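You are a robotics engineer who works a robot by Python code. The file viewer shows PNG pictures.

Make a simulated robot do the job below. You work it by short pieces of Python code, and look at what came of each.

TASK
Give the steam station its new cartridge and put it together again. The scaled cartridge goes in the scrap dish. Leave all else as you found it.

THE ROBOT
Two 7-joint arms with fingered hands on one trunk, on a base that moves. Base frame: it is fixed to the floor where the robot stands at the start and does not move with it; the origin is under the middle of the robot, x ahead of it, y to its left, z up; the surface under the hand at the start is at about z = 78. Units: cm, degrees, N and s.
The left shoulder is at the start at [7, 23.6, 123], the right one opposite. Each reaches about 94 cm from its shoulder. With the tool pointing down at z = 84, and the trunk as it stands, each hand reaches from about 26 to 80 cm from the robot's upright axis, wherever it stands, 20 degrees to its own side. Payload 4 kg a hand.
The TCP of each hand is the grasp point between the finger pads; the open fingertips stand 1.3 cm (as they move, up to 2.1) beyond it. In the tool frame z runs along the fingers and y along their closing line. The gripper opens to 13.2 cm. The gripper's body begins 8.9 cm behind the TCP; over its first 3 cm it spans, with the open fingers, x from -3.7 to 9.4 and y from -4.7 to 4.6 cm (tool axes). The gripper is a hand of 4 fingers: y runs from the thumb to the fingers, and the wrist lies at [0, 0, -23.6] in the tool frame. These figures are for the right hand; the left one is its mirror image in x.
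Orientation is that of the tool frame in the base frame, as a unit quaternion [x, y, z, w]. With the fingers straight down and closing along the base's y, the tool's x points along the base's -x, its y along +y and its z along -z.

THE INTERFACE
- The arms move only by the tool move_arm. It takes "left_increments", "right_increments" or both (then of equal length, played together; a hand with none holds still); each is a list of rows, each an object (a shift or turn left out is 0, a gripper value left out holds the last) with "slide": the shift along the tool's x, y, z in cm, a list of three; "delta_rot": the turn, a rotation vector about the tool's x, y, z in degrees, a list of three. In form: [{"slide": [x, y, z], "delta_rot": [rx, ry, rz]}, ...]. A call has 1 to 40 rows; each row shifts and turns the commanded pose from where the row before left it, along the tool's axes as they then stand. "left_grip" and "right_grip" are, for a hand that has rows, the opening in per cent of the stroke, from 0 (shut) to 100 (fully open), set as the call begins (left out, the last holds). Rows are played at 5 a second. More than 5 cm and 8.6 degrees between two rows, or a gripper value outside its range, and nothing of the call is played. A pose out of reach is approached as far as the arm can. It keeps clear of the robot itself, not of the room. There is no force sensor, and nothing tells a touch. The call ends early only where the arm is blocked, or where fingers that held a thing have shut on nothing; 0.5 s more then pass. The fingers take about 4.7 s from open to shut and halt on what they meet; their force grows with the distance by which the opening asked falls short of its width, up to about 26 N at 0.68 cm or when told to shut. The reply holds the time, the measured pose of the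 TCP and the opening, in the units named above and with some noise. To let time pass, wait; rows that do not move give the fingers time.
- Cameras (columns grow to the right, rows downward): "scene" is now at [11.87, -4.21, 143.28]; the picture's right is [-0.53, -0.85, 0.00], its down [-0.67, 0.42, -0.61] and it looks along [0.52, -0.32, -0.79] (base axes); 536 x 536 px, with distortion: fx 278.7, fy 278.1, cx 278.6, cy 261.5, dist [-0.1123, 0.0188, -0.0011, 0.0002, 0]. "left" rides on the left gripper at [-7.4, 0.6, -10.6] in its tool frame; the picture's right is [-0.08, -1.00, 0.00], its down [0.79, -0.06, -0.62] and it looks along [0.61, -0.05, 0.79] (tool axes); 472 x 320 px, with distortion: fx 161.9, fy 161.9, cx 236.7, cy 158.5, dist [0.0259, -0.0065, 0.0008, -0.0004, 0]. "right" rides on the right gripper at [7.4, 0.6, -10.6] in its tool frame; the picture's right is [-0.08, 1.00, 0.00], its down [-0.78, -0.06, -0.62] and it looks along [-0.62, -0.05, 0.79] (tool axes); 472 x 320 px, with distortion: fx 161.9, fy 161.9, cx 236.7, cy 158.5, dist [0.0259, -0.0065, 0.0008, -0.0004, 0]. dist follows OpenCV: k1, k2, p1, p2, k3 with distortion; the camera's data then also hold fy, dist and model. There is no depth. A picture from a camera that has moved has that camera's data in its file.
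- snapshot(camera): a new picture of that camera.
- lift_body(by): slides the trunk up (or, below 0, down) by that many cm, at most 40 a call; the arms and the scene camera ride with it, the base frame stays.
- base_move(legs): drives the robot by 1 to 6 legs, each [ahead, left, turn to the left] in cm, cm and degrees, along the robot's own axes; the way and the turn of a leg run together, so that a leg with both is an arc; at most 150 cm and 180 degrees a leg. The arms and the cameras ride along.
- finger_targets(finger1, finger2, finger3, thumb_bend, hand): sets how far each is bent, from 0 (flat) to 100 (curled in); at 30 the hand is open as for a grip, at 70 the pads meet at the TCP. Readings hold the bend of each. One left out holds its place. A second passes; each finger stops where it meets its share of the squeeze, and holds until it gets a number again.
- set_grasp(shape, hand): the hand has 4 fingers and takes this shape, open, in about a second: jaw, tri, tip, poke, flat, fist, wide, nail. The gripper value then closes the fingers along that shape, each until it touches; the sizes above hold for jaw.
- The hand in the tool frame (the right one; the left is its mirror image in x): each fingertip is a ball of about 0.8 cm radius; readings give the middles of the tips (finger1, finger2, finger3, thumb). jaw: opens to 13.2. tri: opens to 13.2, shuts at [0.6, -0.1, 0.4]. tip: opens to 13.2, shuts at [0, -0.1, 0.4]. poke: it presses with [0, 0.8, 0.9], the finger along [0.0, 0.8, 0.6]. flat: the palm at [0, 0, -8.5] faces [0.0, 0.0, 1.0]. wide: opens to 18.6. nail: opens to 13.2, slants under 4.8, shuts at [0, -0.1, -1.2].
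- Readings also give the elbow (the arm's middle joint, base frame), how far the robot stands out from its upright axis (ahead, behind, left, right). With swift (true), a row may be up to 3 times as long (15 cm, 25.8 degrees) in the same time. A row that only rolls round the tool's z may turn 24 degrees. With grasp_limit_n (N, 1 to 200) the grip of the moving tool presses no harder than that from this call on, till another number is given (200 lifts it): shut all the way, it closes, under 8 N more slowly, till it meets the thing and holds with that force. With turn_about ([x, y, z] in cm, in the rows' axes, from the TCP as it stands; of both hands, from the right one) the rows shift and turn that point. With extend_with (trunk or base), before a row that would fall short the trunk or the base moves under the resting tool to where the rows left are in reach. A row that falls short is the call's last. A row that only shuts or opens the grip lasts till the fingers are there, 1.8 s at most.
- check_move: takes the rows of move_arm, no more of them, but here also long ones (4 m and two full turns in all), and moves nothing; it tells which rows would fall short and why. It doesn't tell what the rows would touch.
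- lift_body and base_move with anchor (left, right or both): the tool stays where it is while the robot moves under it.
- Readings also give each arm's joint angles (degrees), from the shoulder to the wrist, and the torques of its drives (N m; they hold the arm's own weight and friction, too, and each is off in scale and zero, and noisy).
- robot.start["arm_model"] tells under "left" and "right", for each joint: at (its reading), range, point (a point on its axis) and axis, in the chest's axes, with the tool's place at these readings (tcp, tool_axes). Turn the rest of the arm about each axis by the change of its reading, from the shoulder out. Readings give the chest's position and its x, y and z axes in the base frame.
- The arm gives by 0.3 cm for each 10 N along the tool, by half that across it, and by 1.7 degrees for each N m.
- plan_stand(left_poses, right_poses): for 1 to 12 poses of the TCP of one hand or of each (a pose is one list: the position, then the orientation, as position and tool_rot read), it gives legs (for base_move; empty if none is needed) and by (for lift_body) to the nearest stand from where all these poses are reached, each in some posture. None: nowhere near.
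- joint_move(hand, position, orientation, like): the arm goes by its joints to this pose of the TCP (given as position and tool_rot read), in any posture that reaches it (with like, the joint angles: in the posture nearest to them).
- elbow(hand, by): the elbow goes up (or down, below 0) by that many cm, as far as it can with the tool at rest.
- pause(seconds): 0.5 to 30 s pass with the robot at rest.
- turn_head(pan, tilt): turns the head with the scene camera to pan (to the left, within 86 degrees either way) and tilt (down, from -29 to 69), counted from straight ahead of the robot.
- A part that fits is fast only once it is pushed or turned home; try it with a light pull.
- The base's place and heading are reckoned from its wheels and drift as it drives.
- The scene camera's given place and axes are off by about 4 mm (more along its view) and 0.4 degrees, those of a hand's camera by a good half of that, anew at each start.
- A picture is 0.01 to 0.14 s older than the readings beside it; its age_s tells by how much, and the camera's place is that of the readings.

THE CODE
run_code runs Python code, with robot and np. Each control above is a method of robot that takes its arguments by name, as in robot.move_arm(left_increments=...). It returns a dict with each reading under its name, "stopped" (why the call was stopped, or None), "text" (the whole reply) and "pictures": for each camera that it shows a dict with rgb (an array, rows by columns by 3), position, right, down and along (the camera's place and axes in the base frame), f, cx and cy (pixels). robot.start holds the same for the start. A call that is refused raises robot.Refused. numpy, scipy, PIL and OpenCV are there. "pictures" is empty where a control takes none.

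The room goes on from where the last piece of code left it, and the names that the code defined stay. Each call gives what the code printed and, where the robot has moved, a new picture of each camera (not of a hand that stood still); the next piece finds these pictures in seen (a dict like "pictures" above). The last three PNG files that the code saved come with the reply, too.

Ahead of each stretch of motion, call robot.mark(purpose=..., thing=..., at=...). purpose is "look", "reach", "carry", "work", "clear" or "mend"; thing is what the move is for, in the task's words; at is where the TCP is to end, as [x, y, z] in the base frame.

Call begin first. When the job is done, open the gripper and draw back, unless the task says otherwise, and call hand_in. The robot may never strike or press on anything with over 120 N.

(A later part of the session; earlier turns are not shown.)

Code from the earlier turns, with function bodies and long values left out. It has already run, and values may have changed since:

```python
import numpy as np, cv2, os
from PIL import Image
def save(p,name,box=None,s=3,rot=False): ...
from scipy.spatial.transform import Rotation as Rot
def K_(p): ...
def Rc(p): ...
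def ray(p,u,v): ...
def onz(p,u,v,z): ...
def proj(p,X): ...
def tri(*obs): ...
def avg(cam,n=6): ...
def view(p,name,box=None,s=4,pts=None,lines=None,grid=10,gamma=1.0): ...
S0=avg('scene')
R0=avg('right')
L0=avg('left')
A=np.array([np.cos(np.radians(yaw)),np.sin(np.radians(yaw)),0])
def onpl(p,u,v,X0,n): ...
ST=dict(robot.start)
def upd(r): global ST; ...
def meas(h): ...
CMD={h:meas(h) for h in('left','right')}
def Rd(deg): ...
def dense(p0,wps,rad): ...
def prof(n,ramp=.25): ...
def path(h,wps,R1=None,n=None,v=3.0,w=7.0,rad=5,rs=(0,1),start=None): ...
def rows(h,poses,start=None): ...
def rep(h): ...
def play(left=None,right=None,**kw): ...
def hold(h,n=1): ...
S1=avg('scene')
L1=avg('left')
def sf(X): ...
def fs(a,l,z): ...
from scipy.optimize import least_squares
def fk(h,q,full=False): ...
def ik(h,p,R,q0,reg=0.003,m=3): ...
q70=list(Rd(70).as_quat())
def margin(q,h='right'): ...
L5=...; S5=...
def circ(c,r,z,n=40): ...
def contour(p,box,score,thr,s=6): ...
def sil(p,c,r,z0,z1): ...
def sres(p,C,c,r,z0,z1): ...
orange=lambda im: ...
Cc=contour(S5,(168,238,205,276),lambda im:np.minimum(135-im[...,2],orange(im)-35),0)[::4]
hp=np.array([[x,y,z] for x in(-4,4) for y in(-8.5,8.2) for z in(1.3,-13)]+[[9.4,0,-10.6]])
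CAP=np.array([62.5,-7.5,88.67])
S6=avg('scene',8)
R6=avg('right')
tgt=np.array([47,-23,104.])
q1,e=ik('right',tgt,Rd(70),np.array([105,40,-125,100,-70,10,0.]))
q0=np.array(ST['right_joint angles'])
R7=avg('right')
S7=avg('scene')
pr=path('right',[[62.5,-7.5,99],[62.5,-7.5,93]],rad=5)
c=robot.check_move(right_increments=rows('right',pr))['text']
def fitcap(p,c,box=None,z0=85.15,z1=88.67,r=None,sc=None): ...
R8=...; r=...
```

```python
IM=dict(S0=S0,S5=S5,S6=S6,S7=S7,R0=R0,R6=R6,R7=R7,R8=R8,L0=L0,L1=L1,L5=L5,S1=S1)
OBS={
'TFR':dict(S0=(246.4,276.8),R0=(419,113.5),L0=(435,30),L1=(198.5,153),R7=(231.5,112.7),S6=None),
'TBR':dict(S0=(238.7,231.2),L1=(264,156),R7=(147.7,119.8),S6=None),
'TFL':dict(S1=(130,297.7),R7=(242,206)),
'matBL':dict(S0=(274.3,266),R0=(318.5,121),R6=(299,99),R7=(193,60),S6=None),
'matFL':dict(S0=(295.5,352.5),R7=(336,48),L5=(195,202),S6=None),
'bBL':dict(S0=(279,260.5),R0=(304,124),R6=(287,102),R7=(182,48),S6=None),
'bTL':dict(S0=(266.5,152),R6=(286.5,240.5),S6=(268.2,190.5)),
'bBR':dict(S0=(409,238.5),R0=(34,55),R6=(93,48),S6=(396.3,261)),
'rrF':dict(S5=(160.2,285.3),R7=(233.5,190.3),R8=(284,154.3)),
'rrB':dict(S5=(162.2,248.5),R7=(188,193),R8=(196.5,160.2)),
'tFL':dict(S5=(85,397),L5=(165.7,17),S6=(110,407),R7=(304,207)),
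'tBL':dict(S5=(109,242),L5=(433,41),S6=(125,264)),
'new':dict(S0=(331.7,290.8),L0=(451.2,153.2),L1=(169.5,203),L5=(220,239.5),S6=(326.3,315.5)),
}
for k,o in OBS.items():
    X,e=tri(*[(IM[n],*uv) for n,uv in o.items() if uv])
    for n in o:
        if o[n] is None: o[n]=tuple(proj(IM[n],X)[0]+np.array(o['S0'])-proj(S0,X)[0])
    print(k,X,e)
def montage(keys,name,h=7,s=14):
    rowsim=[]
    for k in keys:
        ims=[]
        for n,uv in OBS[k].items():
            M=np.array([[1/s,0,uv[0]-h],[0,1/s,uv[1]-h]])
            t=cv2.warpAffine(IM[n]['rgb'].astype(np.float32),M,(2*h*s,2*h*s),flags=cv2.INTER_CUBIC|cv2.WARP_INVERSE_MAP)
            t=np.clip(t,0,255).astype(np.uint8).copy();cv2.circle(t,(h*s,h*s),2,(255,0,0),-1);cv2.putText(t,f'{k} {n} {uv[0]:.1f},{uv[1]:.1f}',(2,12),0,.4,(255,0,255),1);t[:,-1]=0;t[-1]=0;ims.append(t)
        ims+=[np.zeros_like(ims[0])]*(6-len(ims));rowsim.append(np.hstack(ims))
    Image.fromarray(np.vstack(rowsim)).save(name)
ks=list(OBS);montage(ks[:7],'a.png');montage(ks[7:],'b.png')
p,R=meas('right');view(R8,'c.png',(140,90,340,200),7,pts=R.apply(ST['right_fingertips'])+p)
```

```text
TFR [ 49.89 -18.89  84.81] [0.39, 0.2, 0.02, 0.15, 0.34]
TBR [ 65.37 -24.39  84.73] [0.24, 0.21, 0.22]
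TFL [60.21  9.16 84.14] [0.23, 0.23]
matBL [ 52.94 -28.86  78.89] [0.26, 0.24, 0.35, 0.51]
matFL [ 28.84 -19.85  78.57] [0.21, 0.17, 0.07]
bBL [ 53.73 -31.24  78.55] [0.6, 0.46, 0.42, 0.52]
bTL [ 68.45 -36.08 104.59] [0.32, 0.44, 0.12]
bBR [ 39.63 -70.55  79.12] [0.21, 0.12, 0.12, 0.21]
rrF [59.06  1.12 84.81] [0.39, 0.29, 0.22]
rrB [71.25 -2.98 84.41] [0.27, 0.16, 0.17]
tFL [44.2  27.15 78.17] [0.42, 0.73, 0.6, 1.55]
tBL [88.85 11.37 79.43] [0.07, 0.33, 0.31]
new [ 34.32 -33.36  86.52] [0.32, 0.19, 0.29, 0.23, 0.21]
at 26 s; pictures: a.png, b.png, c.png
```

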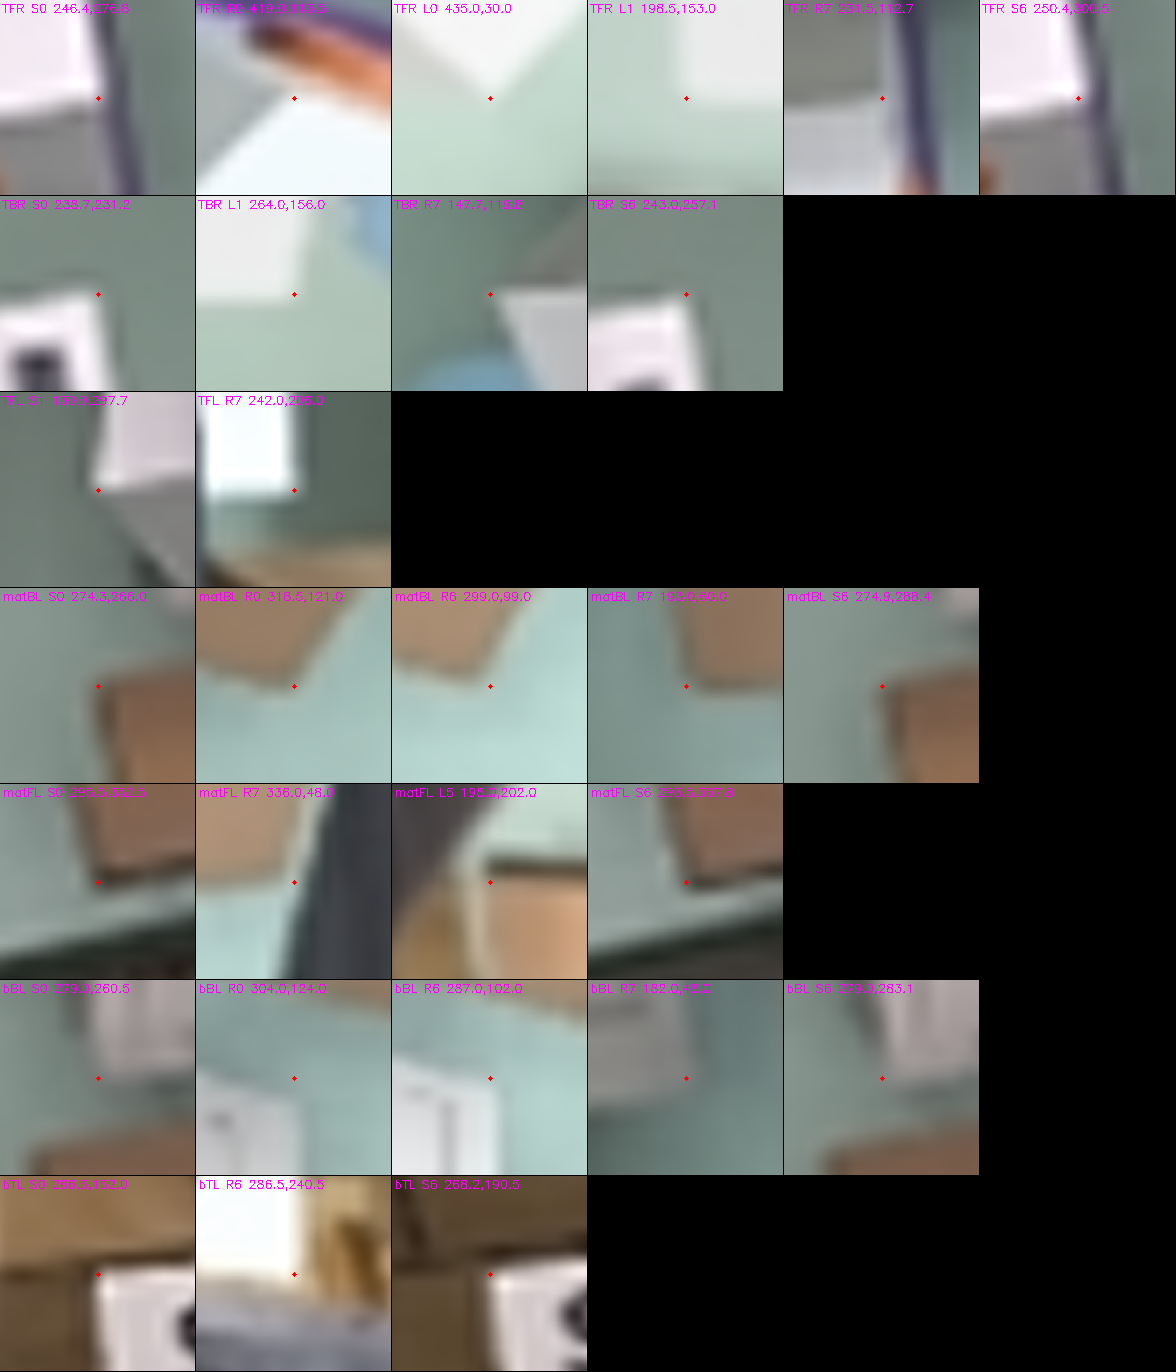

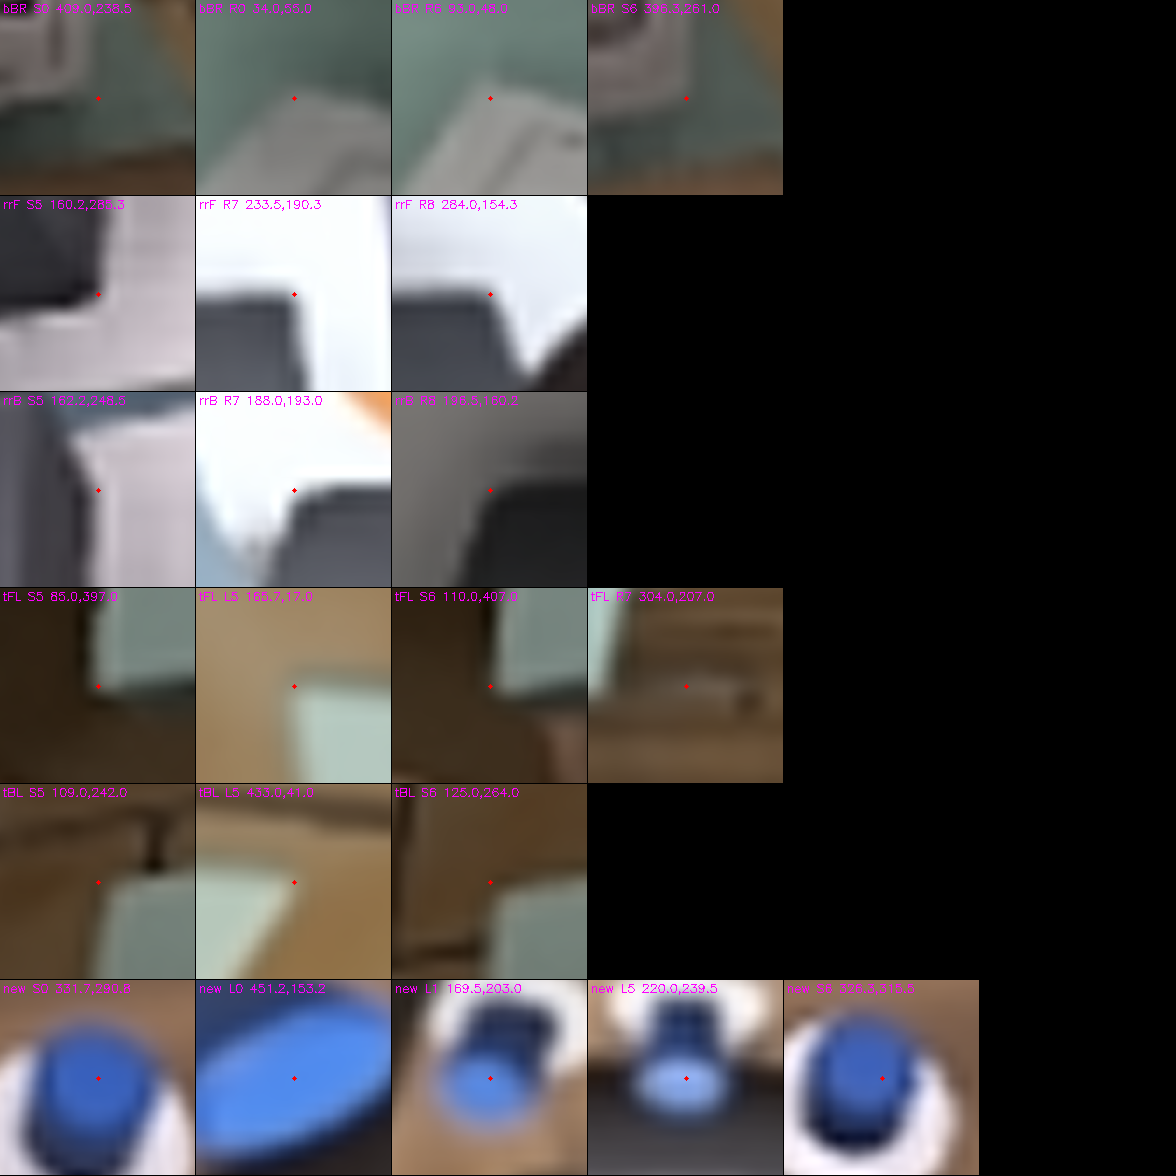

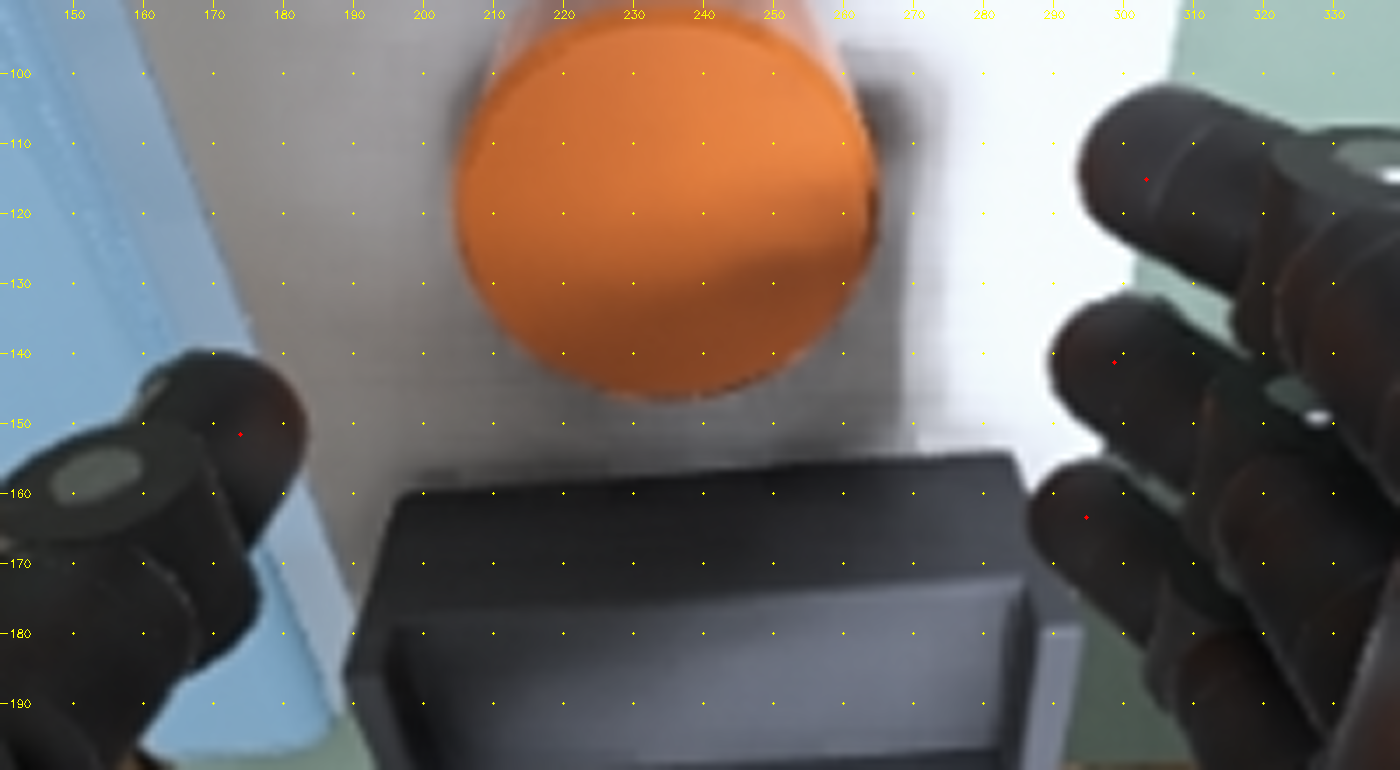

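```python
def adj(k,n,du,dv): OBS[k][n]=(OBS[k][n][0]+du,OBS[k][n][1]+dv)
for a in [('TFR','S0',0,.3),('TFR','R0',-.2,-.6),('TFR','L1',-.4,0),('TFR','S6',.5,.6),('TBR','S0',-.2,-.2),('TBR','L1',0,.4),('TBR','R7',.3,-.2),('TBR','S6',-.2,.2),('TFL','S1',-.3,0),('TFL','R7',0,.3),('matBL','R0',0,.3),('matBL','R6',-.8,0),('matBL','R7',.2,.5),('matFL','R7',-1,0),('matFL','L5',-.5,-.7),('bBL','R0',.2,1.6),('bBL','R6',.5,.8),('bBL','R7',.9,1.2),('bBL','S6',.4,0),('bTL','R6',.3,.3),('bTL','S0',0,-.2),('bTL','S6',0,-.4),('bBR','S0',-.8,0),('bBR','R0',0,-.8),('bBR','R6',-.6,-1.4),('bBR','S6',0,.7),('rrF','S5',0,.5),('tFL','S5',-.4,.4),('tFL','L5',-.2,-.3),('tFL','S6',.3,.7),('tFL','R7',-5.6,.5),('tBL','S5',1.2,-.1),('tBL','L5',.4,-.3),('tBL','S6',.8,.6),('new','L1',0,.4),('new','L5',-.3,.4),('new','S6',-1.2,-.9)]: adj(*a)
def corr(p,d):
    q=dict(p);R=Rc(p).T;q['position']=p['position']+R@d[:3];R2=R@Rot.from_rotvec(np.radians(d[3:])).as_matrix();q['right'],q['down'],q['along']=R2.T;return q
ks=list(OBS);names=sorted({n for o in OBS.values() for n in o})
X0=np.array([tri(*[(IM[n],*uv) for n,uv in OBS[k].items()])[0] for k in ks])
p,R=meas('right');tipsW=R.apply(ST['right_fingertips'])+p;tipuv=np.array([[304.3,114.2],[299,141.3],[295,164],[173.3,151.3]])
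def unpack(x): return dict(S=x[:6],R=x[6:12],L=x[12:18]),x[18:18+6*len(names)].reshape(-1,6),x[18+6*len(names):].reshape(-1,3)
def res(x):
    D,E,X=unpack(x);P={n:corr(IM[n],D[n[0]]+E[i]) for i,n in enumerate(names)};o=[]
    for n in names:
        idx=[i for i,k in enumerate(ks) if n in OBS[k]]
        o+=list(((proj(P[n],X[idx])-[OBS[ks[i]][n] for i in idx])/.45).ravel())
    o+=list(((proj(corr(R8,D['R']),tipsW)-tipuv)/1.).ravel())
    o+=list(D['S']/[.4,.4,.6,.4,.4,.4])+list(D['R']/.25)+list(D['L']/.25)+list((E/[.05,.05,.05,.08,.08,.08]).ravel())
    z=lambda k:X[ks.index(k),2]
    o+=[(z(k)-z('TFR'))/.03 for k in('TBR','TFL','rrF','rrB')]+[(z('matBL')-z('matFL'))/.03,(z('tFL')-z('tBL'))/.03,(z('bBL')-z('bBR'))/.05]
    return np.array(o)
s=least_squares(res,np.r_[np.zeros(18+6*len(names)),X0.ravel()],loss='soft_l1',max_nfev=20);DC,E,X=unpack(s.x)
print(DC,np.std(s.fun))
for k,x in zip(ks,X):print(k,x,sf(x))
ZD=X[0,2]
R8c=corr(R8,DC['R']);R7c=corr(R7,DC['R']);S5c=corr(S5,DC['S'])
sc=lambda im:(im[...,0]-im[...,2])/(im[...,0]+10)
C8=contour(R8,(195,72,275,155),sc,.17)[::10];C7=contour(R7,(185,159,222,193),sc,.3)[::8]
s=least_squares(lambda x:np.r_[sres(R8c,C8,x[:2],x[2],ZD,x[3]),sres(R7c,C7,x[:2],x[2],ZD,x[3]),sres(S5c,Cc[::2],x[:2],x[2],ZD,x[3])],[62.4,-7.9,3,88.5],diff_step=1e-4,loss='soft_l1',f_scale=.5);x=s.x;print(x,sf([*x[:2],x[3]]),np.std(s.fun))
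view(R8c,'a.png',(150,60,330,220),6,lines=[circ(x,x[2],ZD),circ(x,x[2],x[3])])
CAPFIT=x.copy()
```

```text
{'S': array([ 0.1 ,  0.07,  0.9 , -0.11,  0.03,  0.04]), 'R': array([ 0.  , -0.07,  0.17, -0.34,  0.07,  0.21]), 'L': array([ 0.03,  0.04,  0.05, -0.07,  0.02, -0.18])} 0.4259481046702274
TFR [ 49.84 -18.9   84.75] [-8.39 -0.41 84.75]
TBR [ 65.15 -24.35  84.74] [ 7.86 -0.3  84.74]
TFL [59.7   8.67 84.75] [-8.55 28.87 84.75]
matBL [ 53.07 -28.79  78.68] [-1.97 -8.6  78.68]
matFL [ 28.9  -19.74  78.67] [-27.78  -8.36  78.67]
bBL [ 53.89 -31.07  78.52] [ -0.42 -10.46  78.52]
bTL [ 68.03 -36.08 104.54] [ 14.58 -10.34 104.54]
bBR [ 39.7  -70.58  78.52] [ -0.24 -52.44  78.52]
rrF [58.92  1.13 84.75] [-6.71 21.52 84.75]
rrB [70.78 -3.18 84.75] [ 5.92 21.52 84.75]
tFL [44.69 26.99 77.8 ] [-28.92  40.95  77.8 ]
tBL [89.88 10.99 77.79] [19.01 41.37 77.79]
new [ 34.43 -33.27  86.72] [-17.95 -19.19  86.72]
[62.5  -7.65  3.08 88.13] [-0.34 14.49 88.13] 0.7474193124225855
at 26 s; pictures: a.png
```

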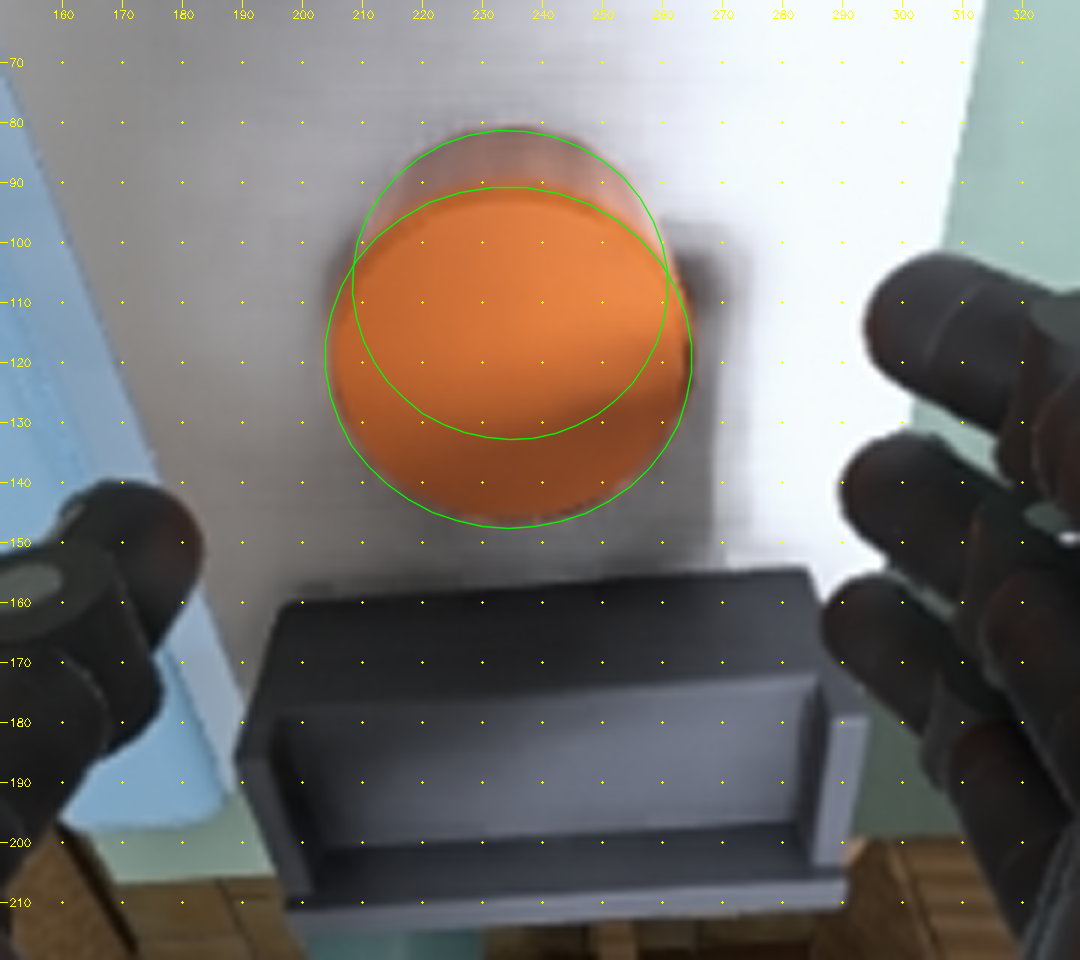

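```python
def cam(c,n=6): return corr(avg(c,n),DC[c[0].upper()])
def err(h): return meas(h)[0]-CMD[h][0]
CAP=np.array([62.47,-7.70,88.2])
GC=np.array([CAP[0],CAP[1],87.1])-0.06*A-err('right')
r=play(right=path('right',[GC],v=1.8),right_grip=56)
R9=cam('right')
r=play(right=hold('right'),right_grip=0)
R10=cam('right');S10=cam('scene')
x=CAP
view(R9,'a.png',(150,60,330,220),5,lines=[circ(x,3,ZD),circ(x,3,x[2])])
view(R10,'b.png',(150,60,330,220),5,lines=[circ(x,3,ZD),circ(x,3,x[2])])
```

```text
t 27.0 stopped None chest [0.72, 0.07, 134.88]
right pos [62.55 -7.53 87.02] err [-0.01  0.04 -0.16] rot err [-0.13  0.19 -0.2 ] open 7.29 bend [48.0, 48.0, 48.0, 48.0]
   q [88.0, 3.3, -125.6, 57.1, -58.0, 16.7, -10.6] tau [25.41, 0.91, 6.2, -3.09, 0.04, 0.19, 0.19] elbow [41.63, -23.35, 131.92]
   tips [[2.34, 4.39, 0.58], [0.0, 4.41, 0.48], [-2.29, 4.4, 0.55], [0.05, -4.57, 0.41]]
t 29.3 stopped None chest [0.8, 0.08, 135.0]
right pos [62.58 -7.55 86.99] err [ 0.02  0.02 -0.19] rot err [-0.2   0.28 -0.11] open 4.74 bend [57.0, 53.0, 61.0, 55.0]
   q [88.0, 3.4, -125.6, 57.1, -57.9, 16.7, -10.8] tau [24.68, 0.26, 5.75, -3.39, -0.42, 0.39, 0.18] elbow [41.63, -23.35, 131.92]
   tips [[2.25, 3.02, 0.46], [-0.08, 3.65, 0.48], [-2.26, 2.49, 0.59], [-0.02, -3.4, 0.32]]
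at 29 s; pictures: scene, right, a.png, b.png
```

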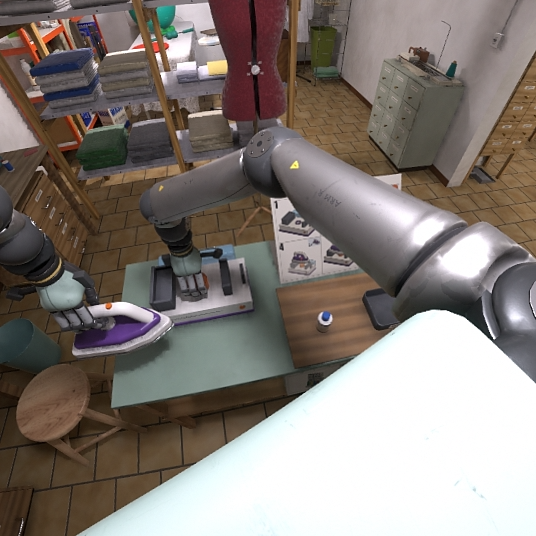

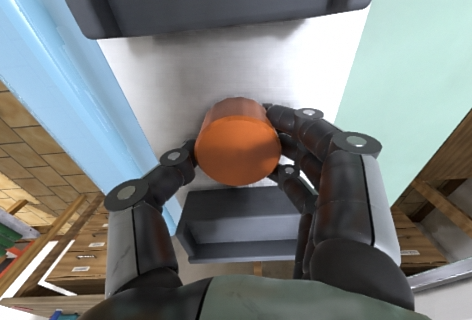

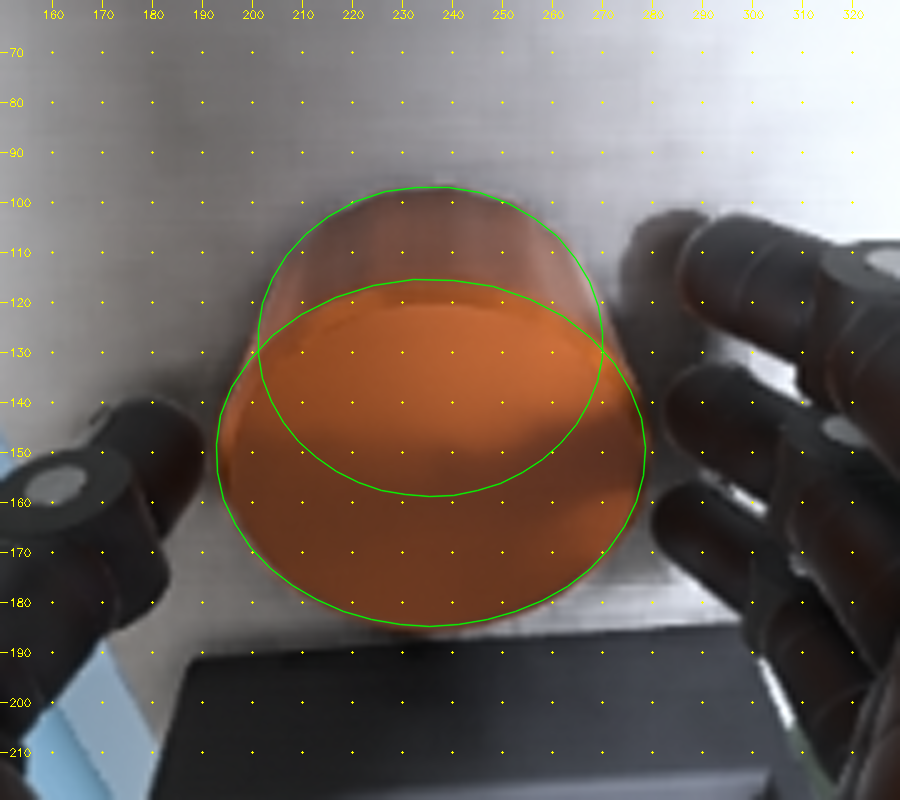

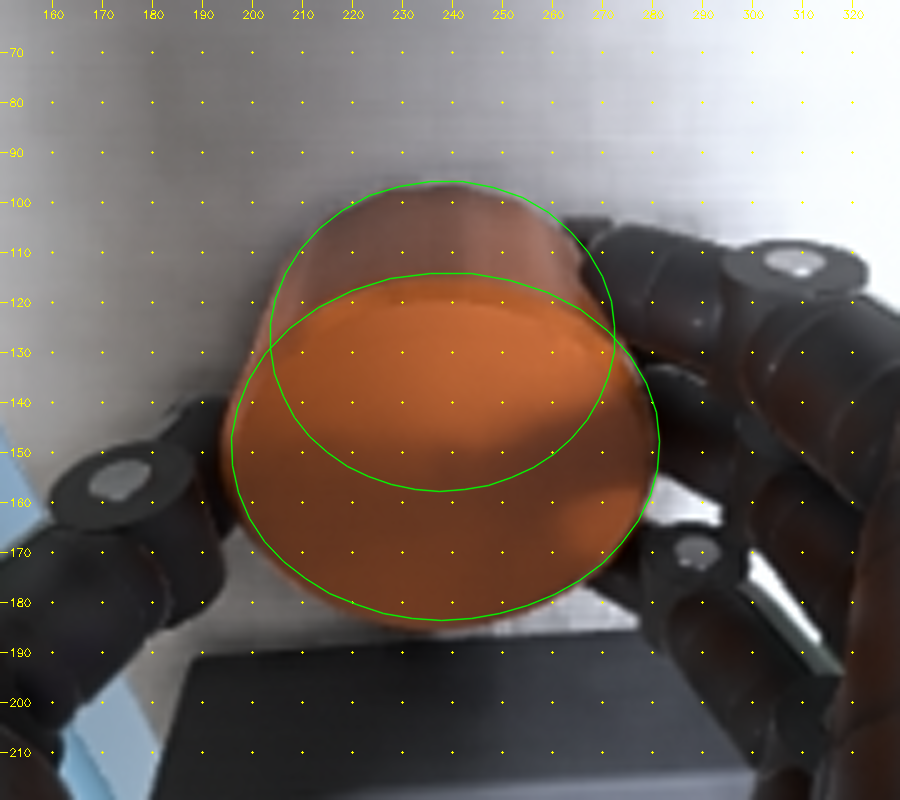

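```python
CAP_MEAS=meas('right');CAP_CMD=CMD['right']
robot.mark(purpose='work',thing='orange cap over the cartridge',at=[float(v) for v in GC+[0,0,7]])
r=play(right=path('right',[GC+[0,0,1.5]],n=4))
R11=cam('right');S11=cam('scene')
view(R11,'a.png',None,3,grid=20)
view(S11,'b.png',(135,225,265,335),7)
view(S10,'c.png',(135,225,265,335),7)
```

```text
t 30.6 stopped None chest [1.21, 0.18, 134.91]
right pos [62.46 -7.59 87.31] err [-0.1  -0.02 -1.37] rot err [0.02 0.57 0.05] open 4.65 bend [57.0, 54.0, 61.0, 55.0]
   q [88.7, 4.3, -125.0, 59.1, -58.4, 16.1, -10.3] tau [39.41, 1.3, 10.33, -5.96, -1.43, 0.62, 0.18] elbow [41.78, -23.49, 132.39]
   tips [[2.28, 2.9, 0.55], [0.03, 3.48, 0.5], [-2.31, 2.2, 0.53], [0.01, -3.38, 0.37]]
at 31 s; pictures: scene, a.png, b.png, c.png
```

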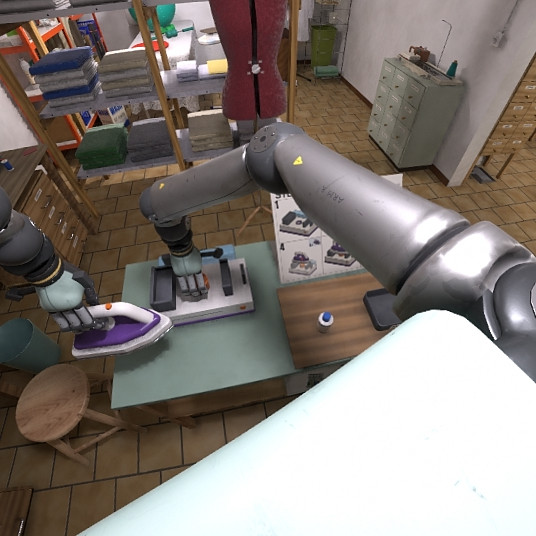

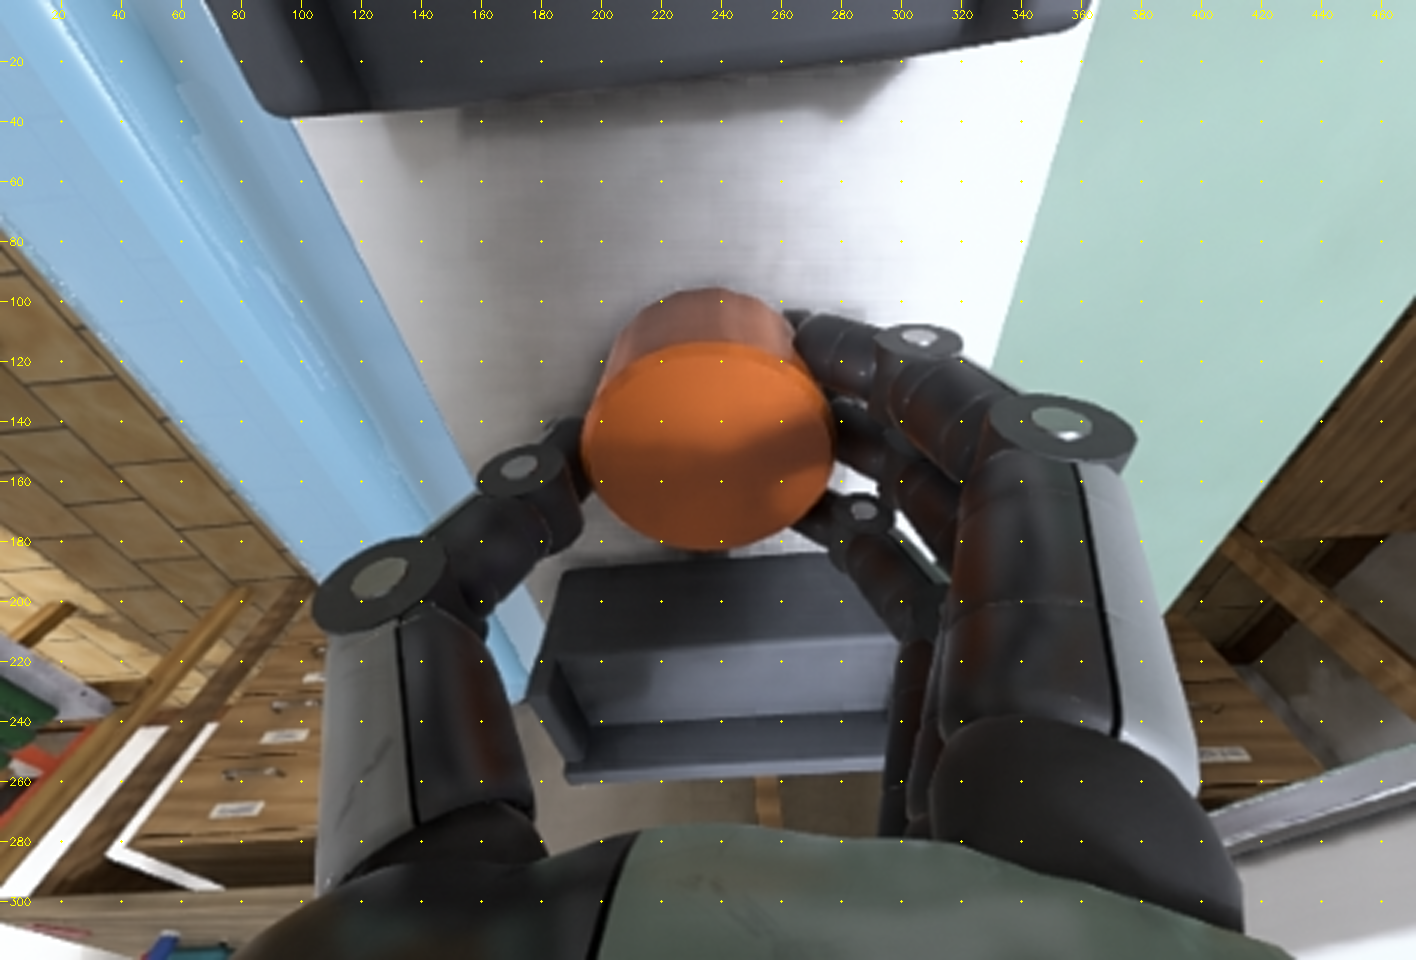

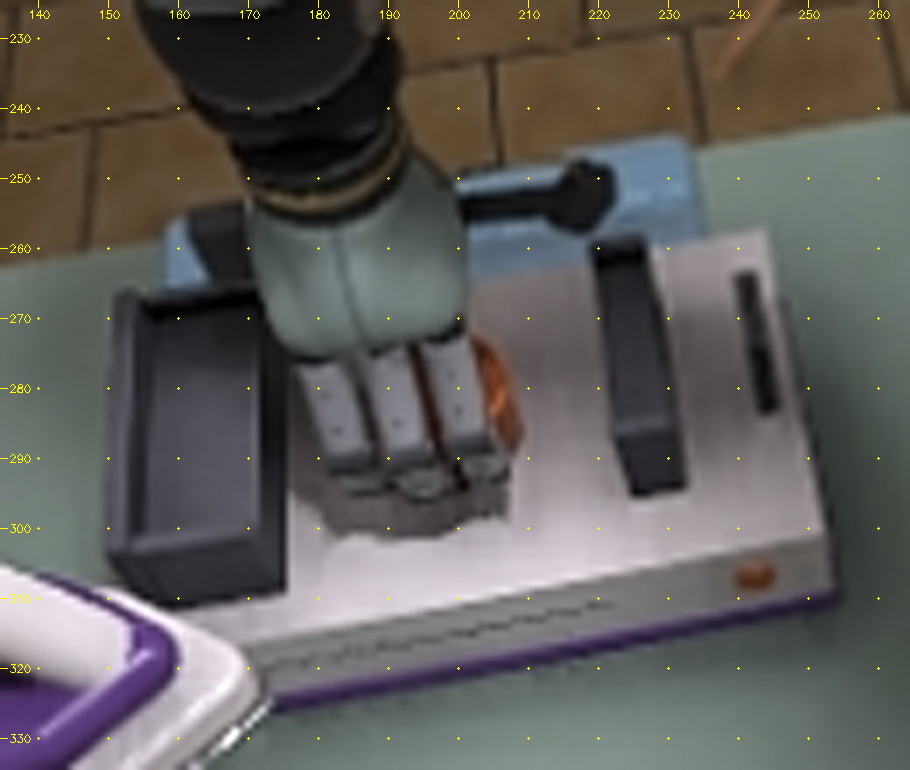

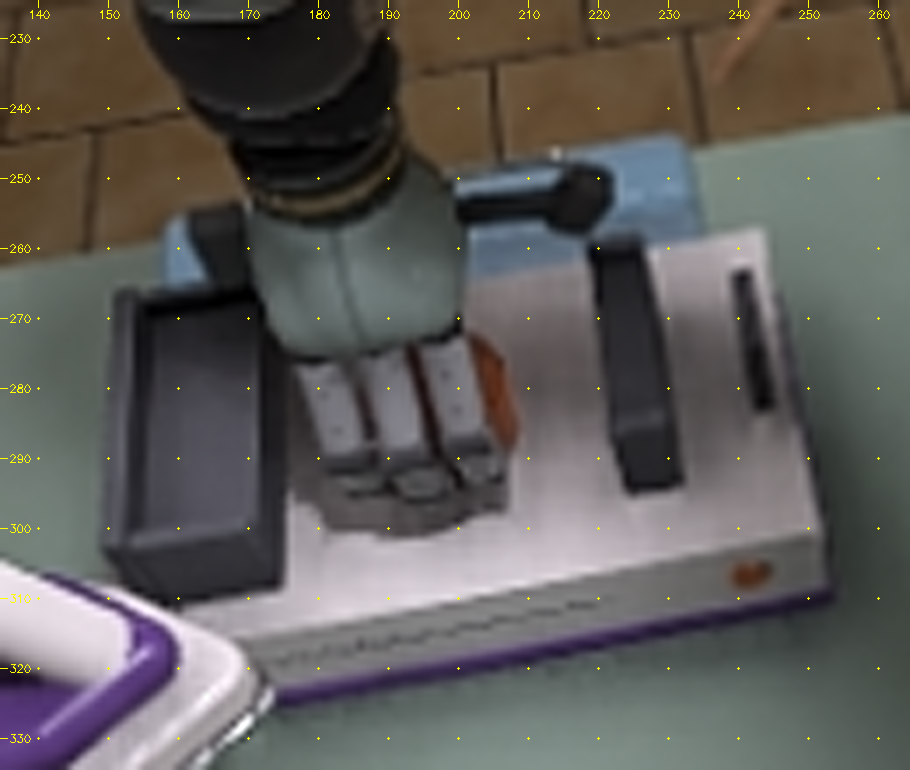

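```python
r=play(right=path('right',[GC+[0,0,0.3]],n=3))
R12=cam('right')
save(np.clip(R0['rgb'],0,255),'a.png',(0,140,110,310),7,True)
save(np.clip(R6['rgb'],0,255),'b.png',(0,90,230,220),6,True)
view(S7,'c.png',(300,170,410,275),11,grid=None)
```

```text
t 31.3 stopped None chest [0.85, 0.13, 135.0]
right pos [62.48 -7.44 87.28] err [-0.08  0.13 -0.2 ] rot err [-0.01  0.41  0.05] open 4.65 bend [57.0, 54.0, 61.0, 55.0]
   q [88.3, 3.9, -125.2, 58.0, -58.1, 16.4, -10.8] tau [27.67, 2.58, 5.84, -4.49, -1.08, -0.08, 0.17] elbow [41.66, -23.43, 132.39]
   tips [[2.29, 2.86, 0.45], [0.03, 3.48, 0.5], [-2.31, 2.2, 0.53], [0.01, -3.38, 0.37]]
at 31 s; pictures: scene, a.png, b.png, c.png
```

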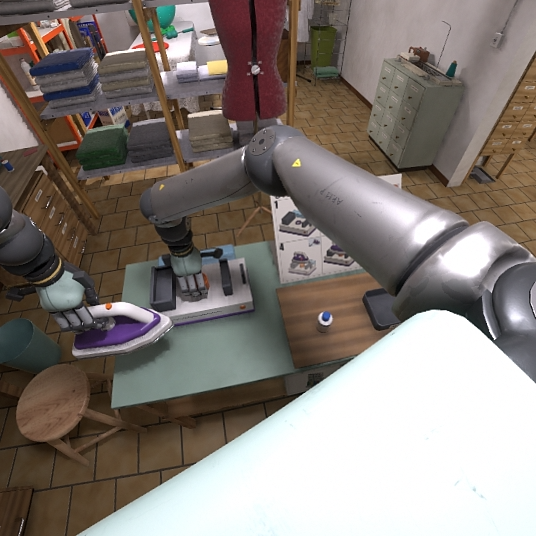

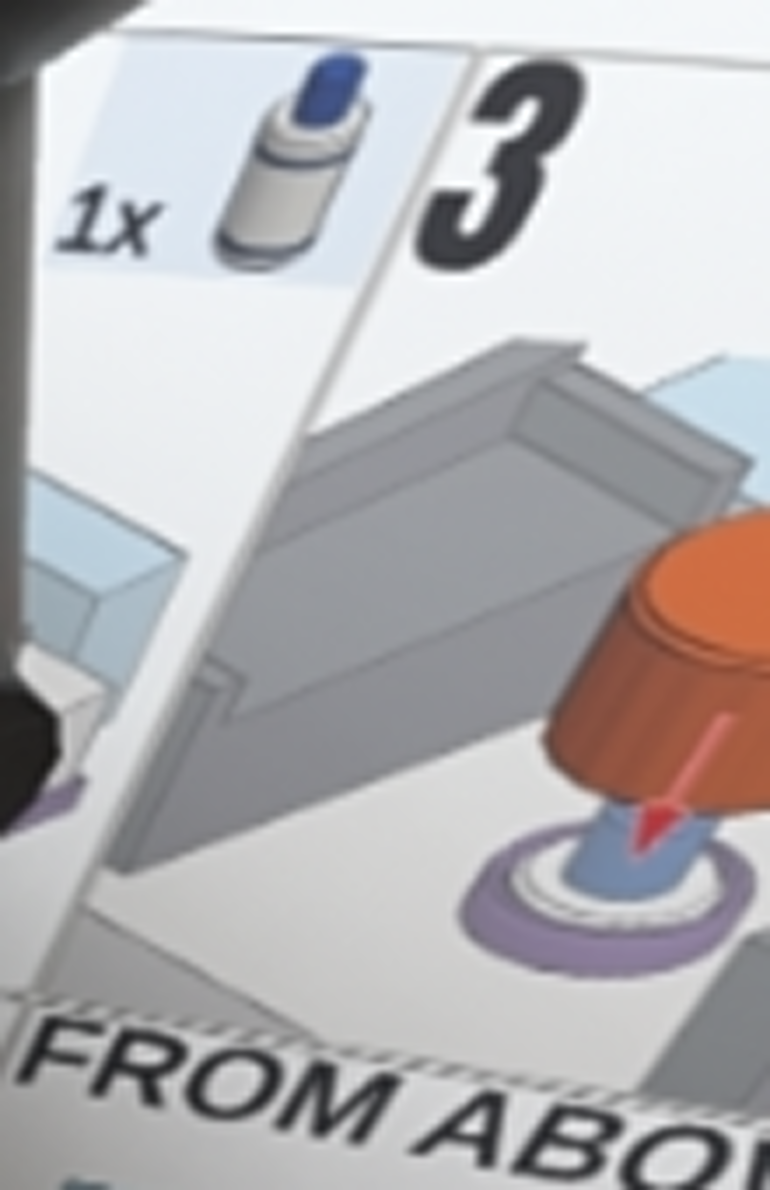

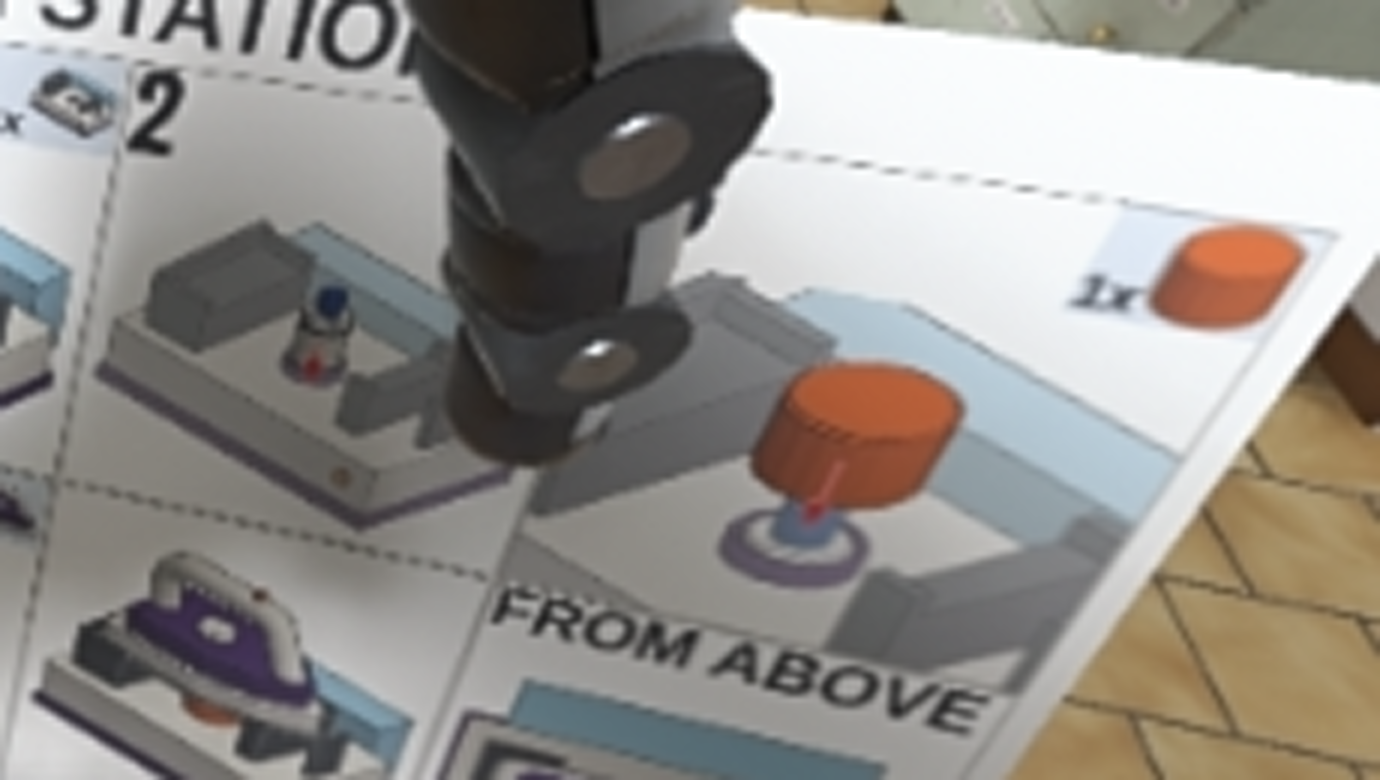

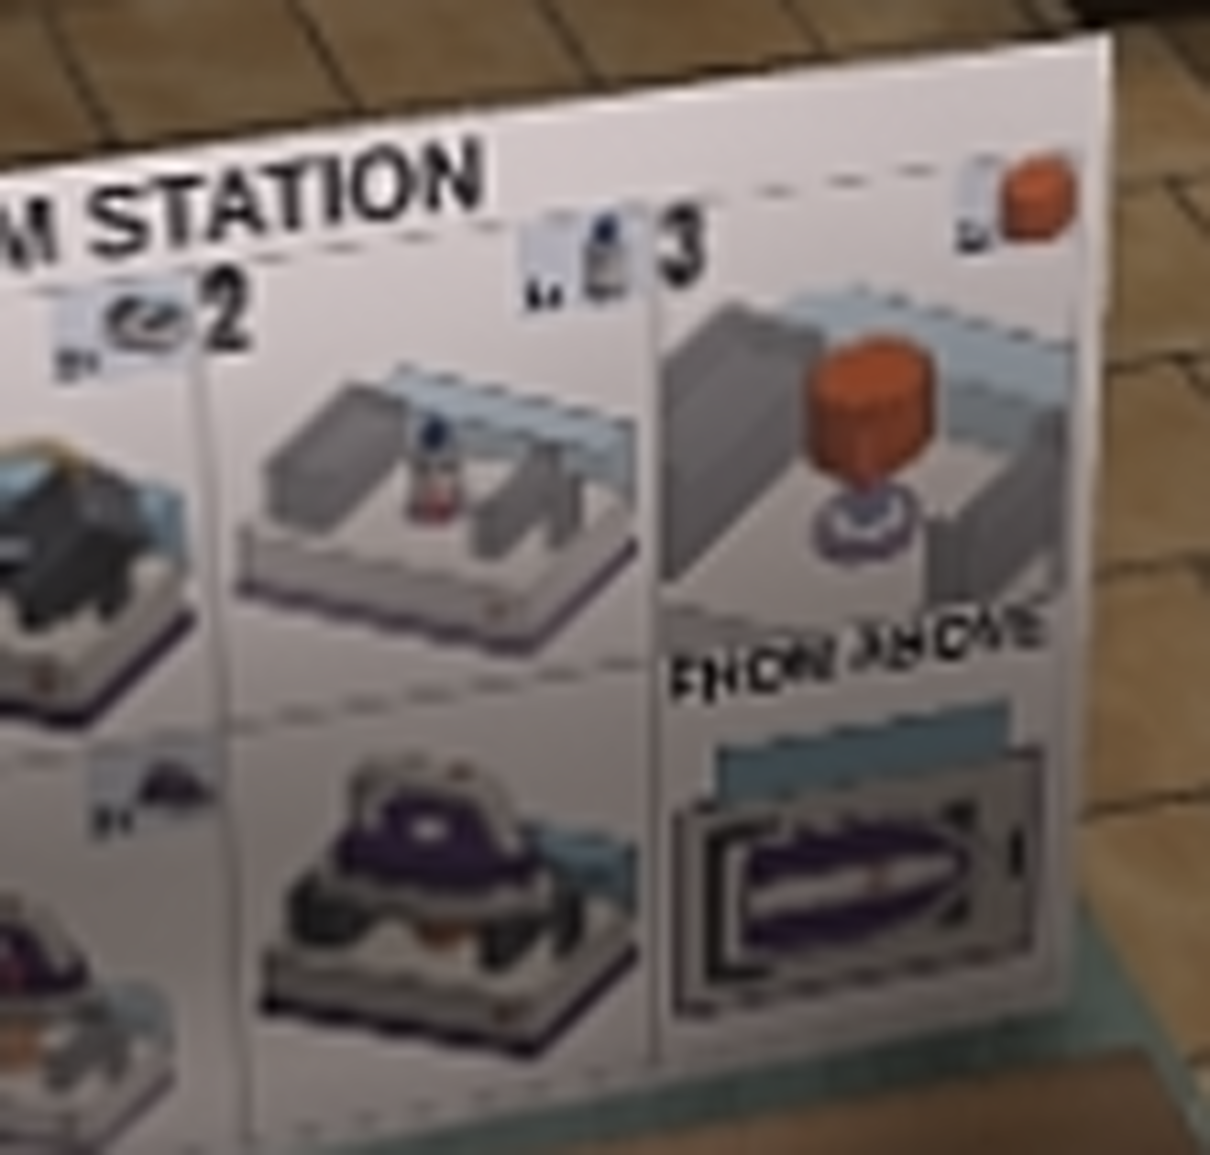

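```python
def toolcam(p,h='right'):
    # the same picture with a camera fixed in a level frame: origin at the TCP, axes as the tool's at heading 70
    q=dict(p); q.update(TC); return q
p_,R_=meas('right'); Mx=Rd(70)*R_.inv()
TC=dict(position=Mx.apply(R12['position']-p_),right=Mx.apply(R12['right']),down=Mx.apply(R12['down']),along=Mx.apply(R12['along']))
print(Rd(70).inv().apply(TC['position']),Rd(70).inv().apply(TC['along']))
def capfit(p):
    q=toolcam(p);C=contour(p,(180,80,295,200),sc,.17)[::14]
    s=least_squares(lambda x:sres(q,C,x[:2]-10,3.0,x[2]-10,x[2]-10+3.55),[10,10,7.6],diff_step=1e-3,loss='soft_l1',f_scale=.4);return s.x-10
for p in(R9,R10,R11,R12):print(capfit(p))
off=capfit(R12);off[2]=0
AX=CMD['right'][0]+off
def turn(a0,a1,n,z0=None,z1=None,ax=None,o=None):
    ax=AX if ax is None else ax;o=off if o is None else o
    z0=CMD['right'][0][2] if z0 is None else z0; z1=z0 if z1 is None else z1; out=[]
    for f in prof(n):
        a=a0+f*(a1-a0);p=ax-Rot.from_euler('z',a-70,degrees=True).apply(o);p[2]=z0+f*(z1-z0);out.append((p,Rd(a)))
    return out
robot.mark(purpose='work',thing='orange cap over the cartridge',at=[float(v) for v in CMD['right'][0]])
r=play(right=turn(70,88,4))
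R13=cam('right');print(capfit(R13))
view(R12,'a.png',(150,70,330,220),6)
view(R13,'b.png',(150,70,330,220),6)
```

```text
[  7.36   0.47 -10.32] [-0.62 -0.04  0.78]
[-0.03 -0.43 -2.12]
[-0.3  -0.56 -1.89]
[-0.14 -0.48 -2.22]
[-0.16 -0.51 -2.14]
t 32.4 stopped None chest [0.81, 0.16, 134.97]
right pos [62.35 -7.4  87.27] err [-0.05  0.15 -0.21] rot err [-0.07  0.41 -0.75] open 4.65 bend [57.0, 54.0, 62.0, 55.0]
   q [89.9, 3.0, -129.1, 59.4, -55.0, 18.7, -24.9] tau [27.79, 1.17, 5.41, -4.27, -0.73, 0.24, -0.12] elbow [41.66, -22.71, 132.91]
   tips [[2.29, 2.86, 0.45], [0.03, 3.48, 0.5], [-2.28, 2.25, 0.49], [0.01, -3.38, 0.37]]
[-0.11 -0.57 -2.22]
at 32 s; pictures: scene, right, a.png, b.png
```

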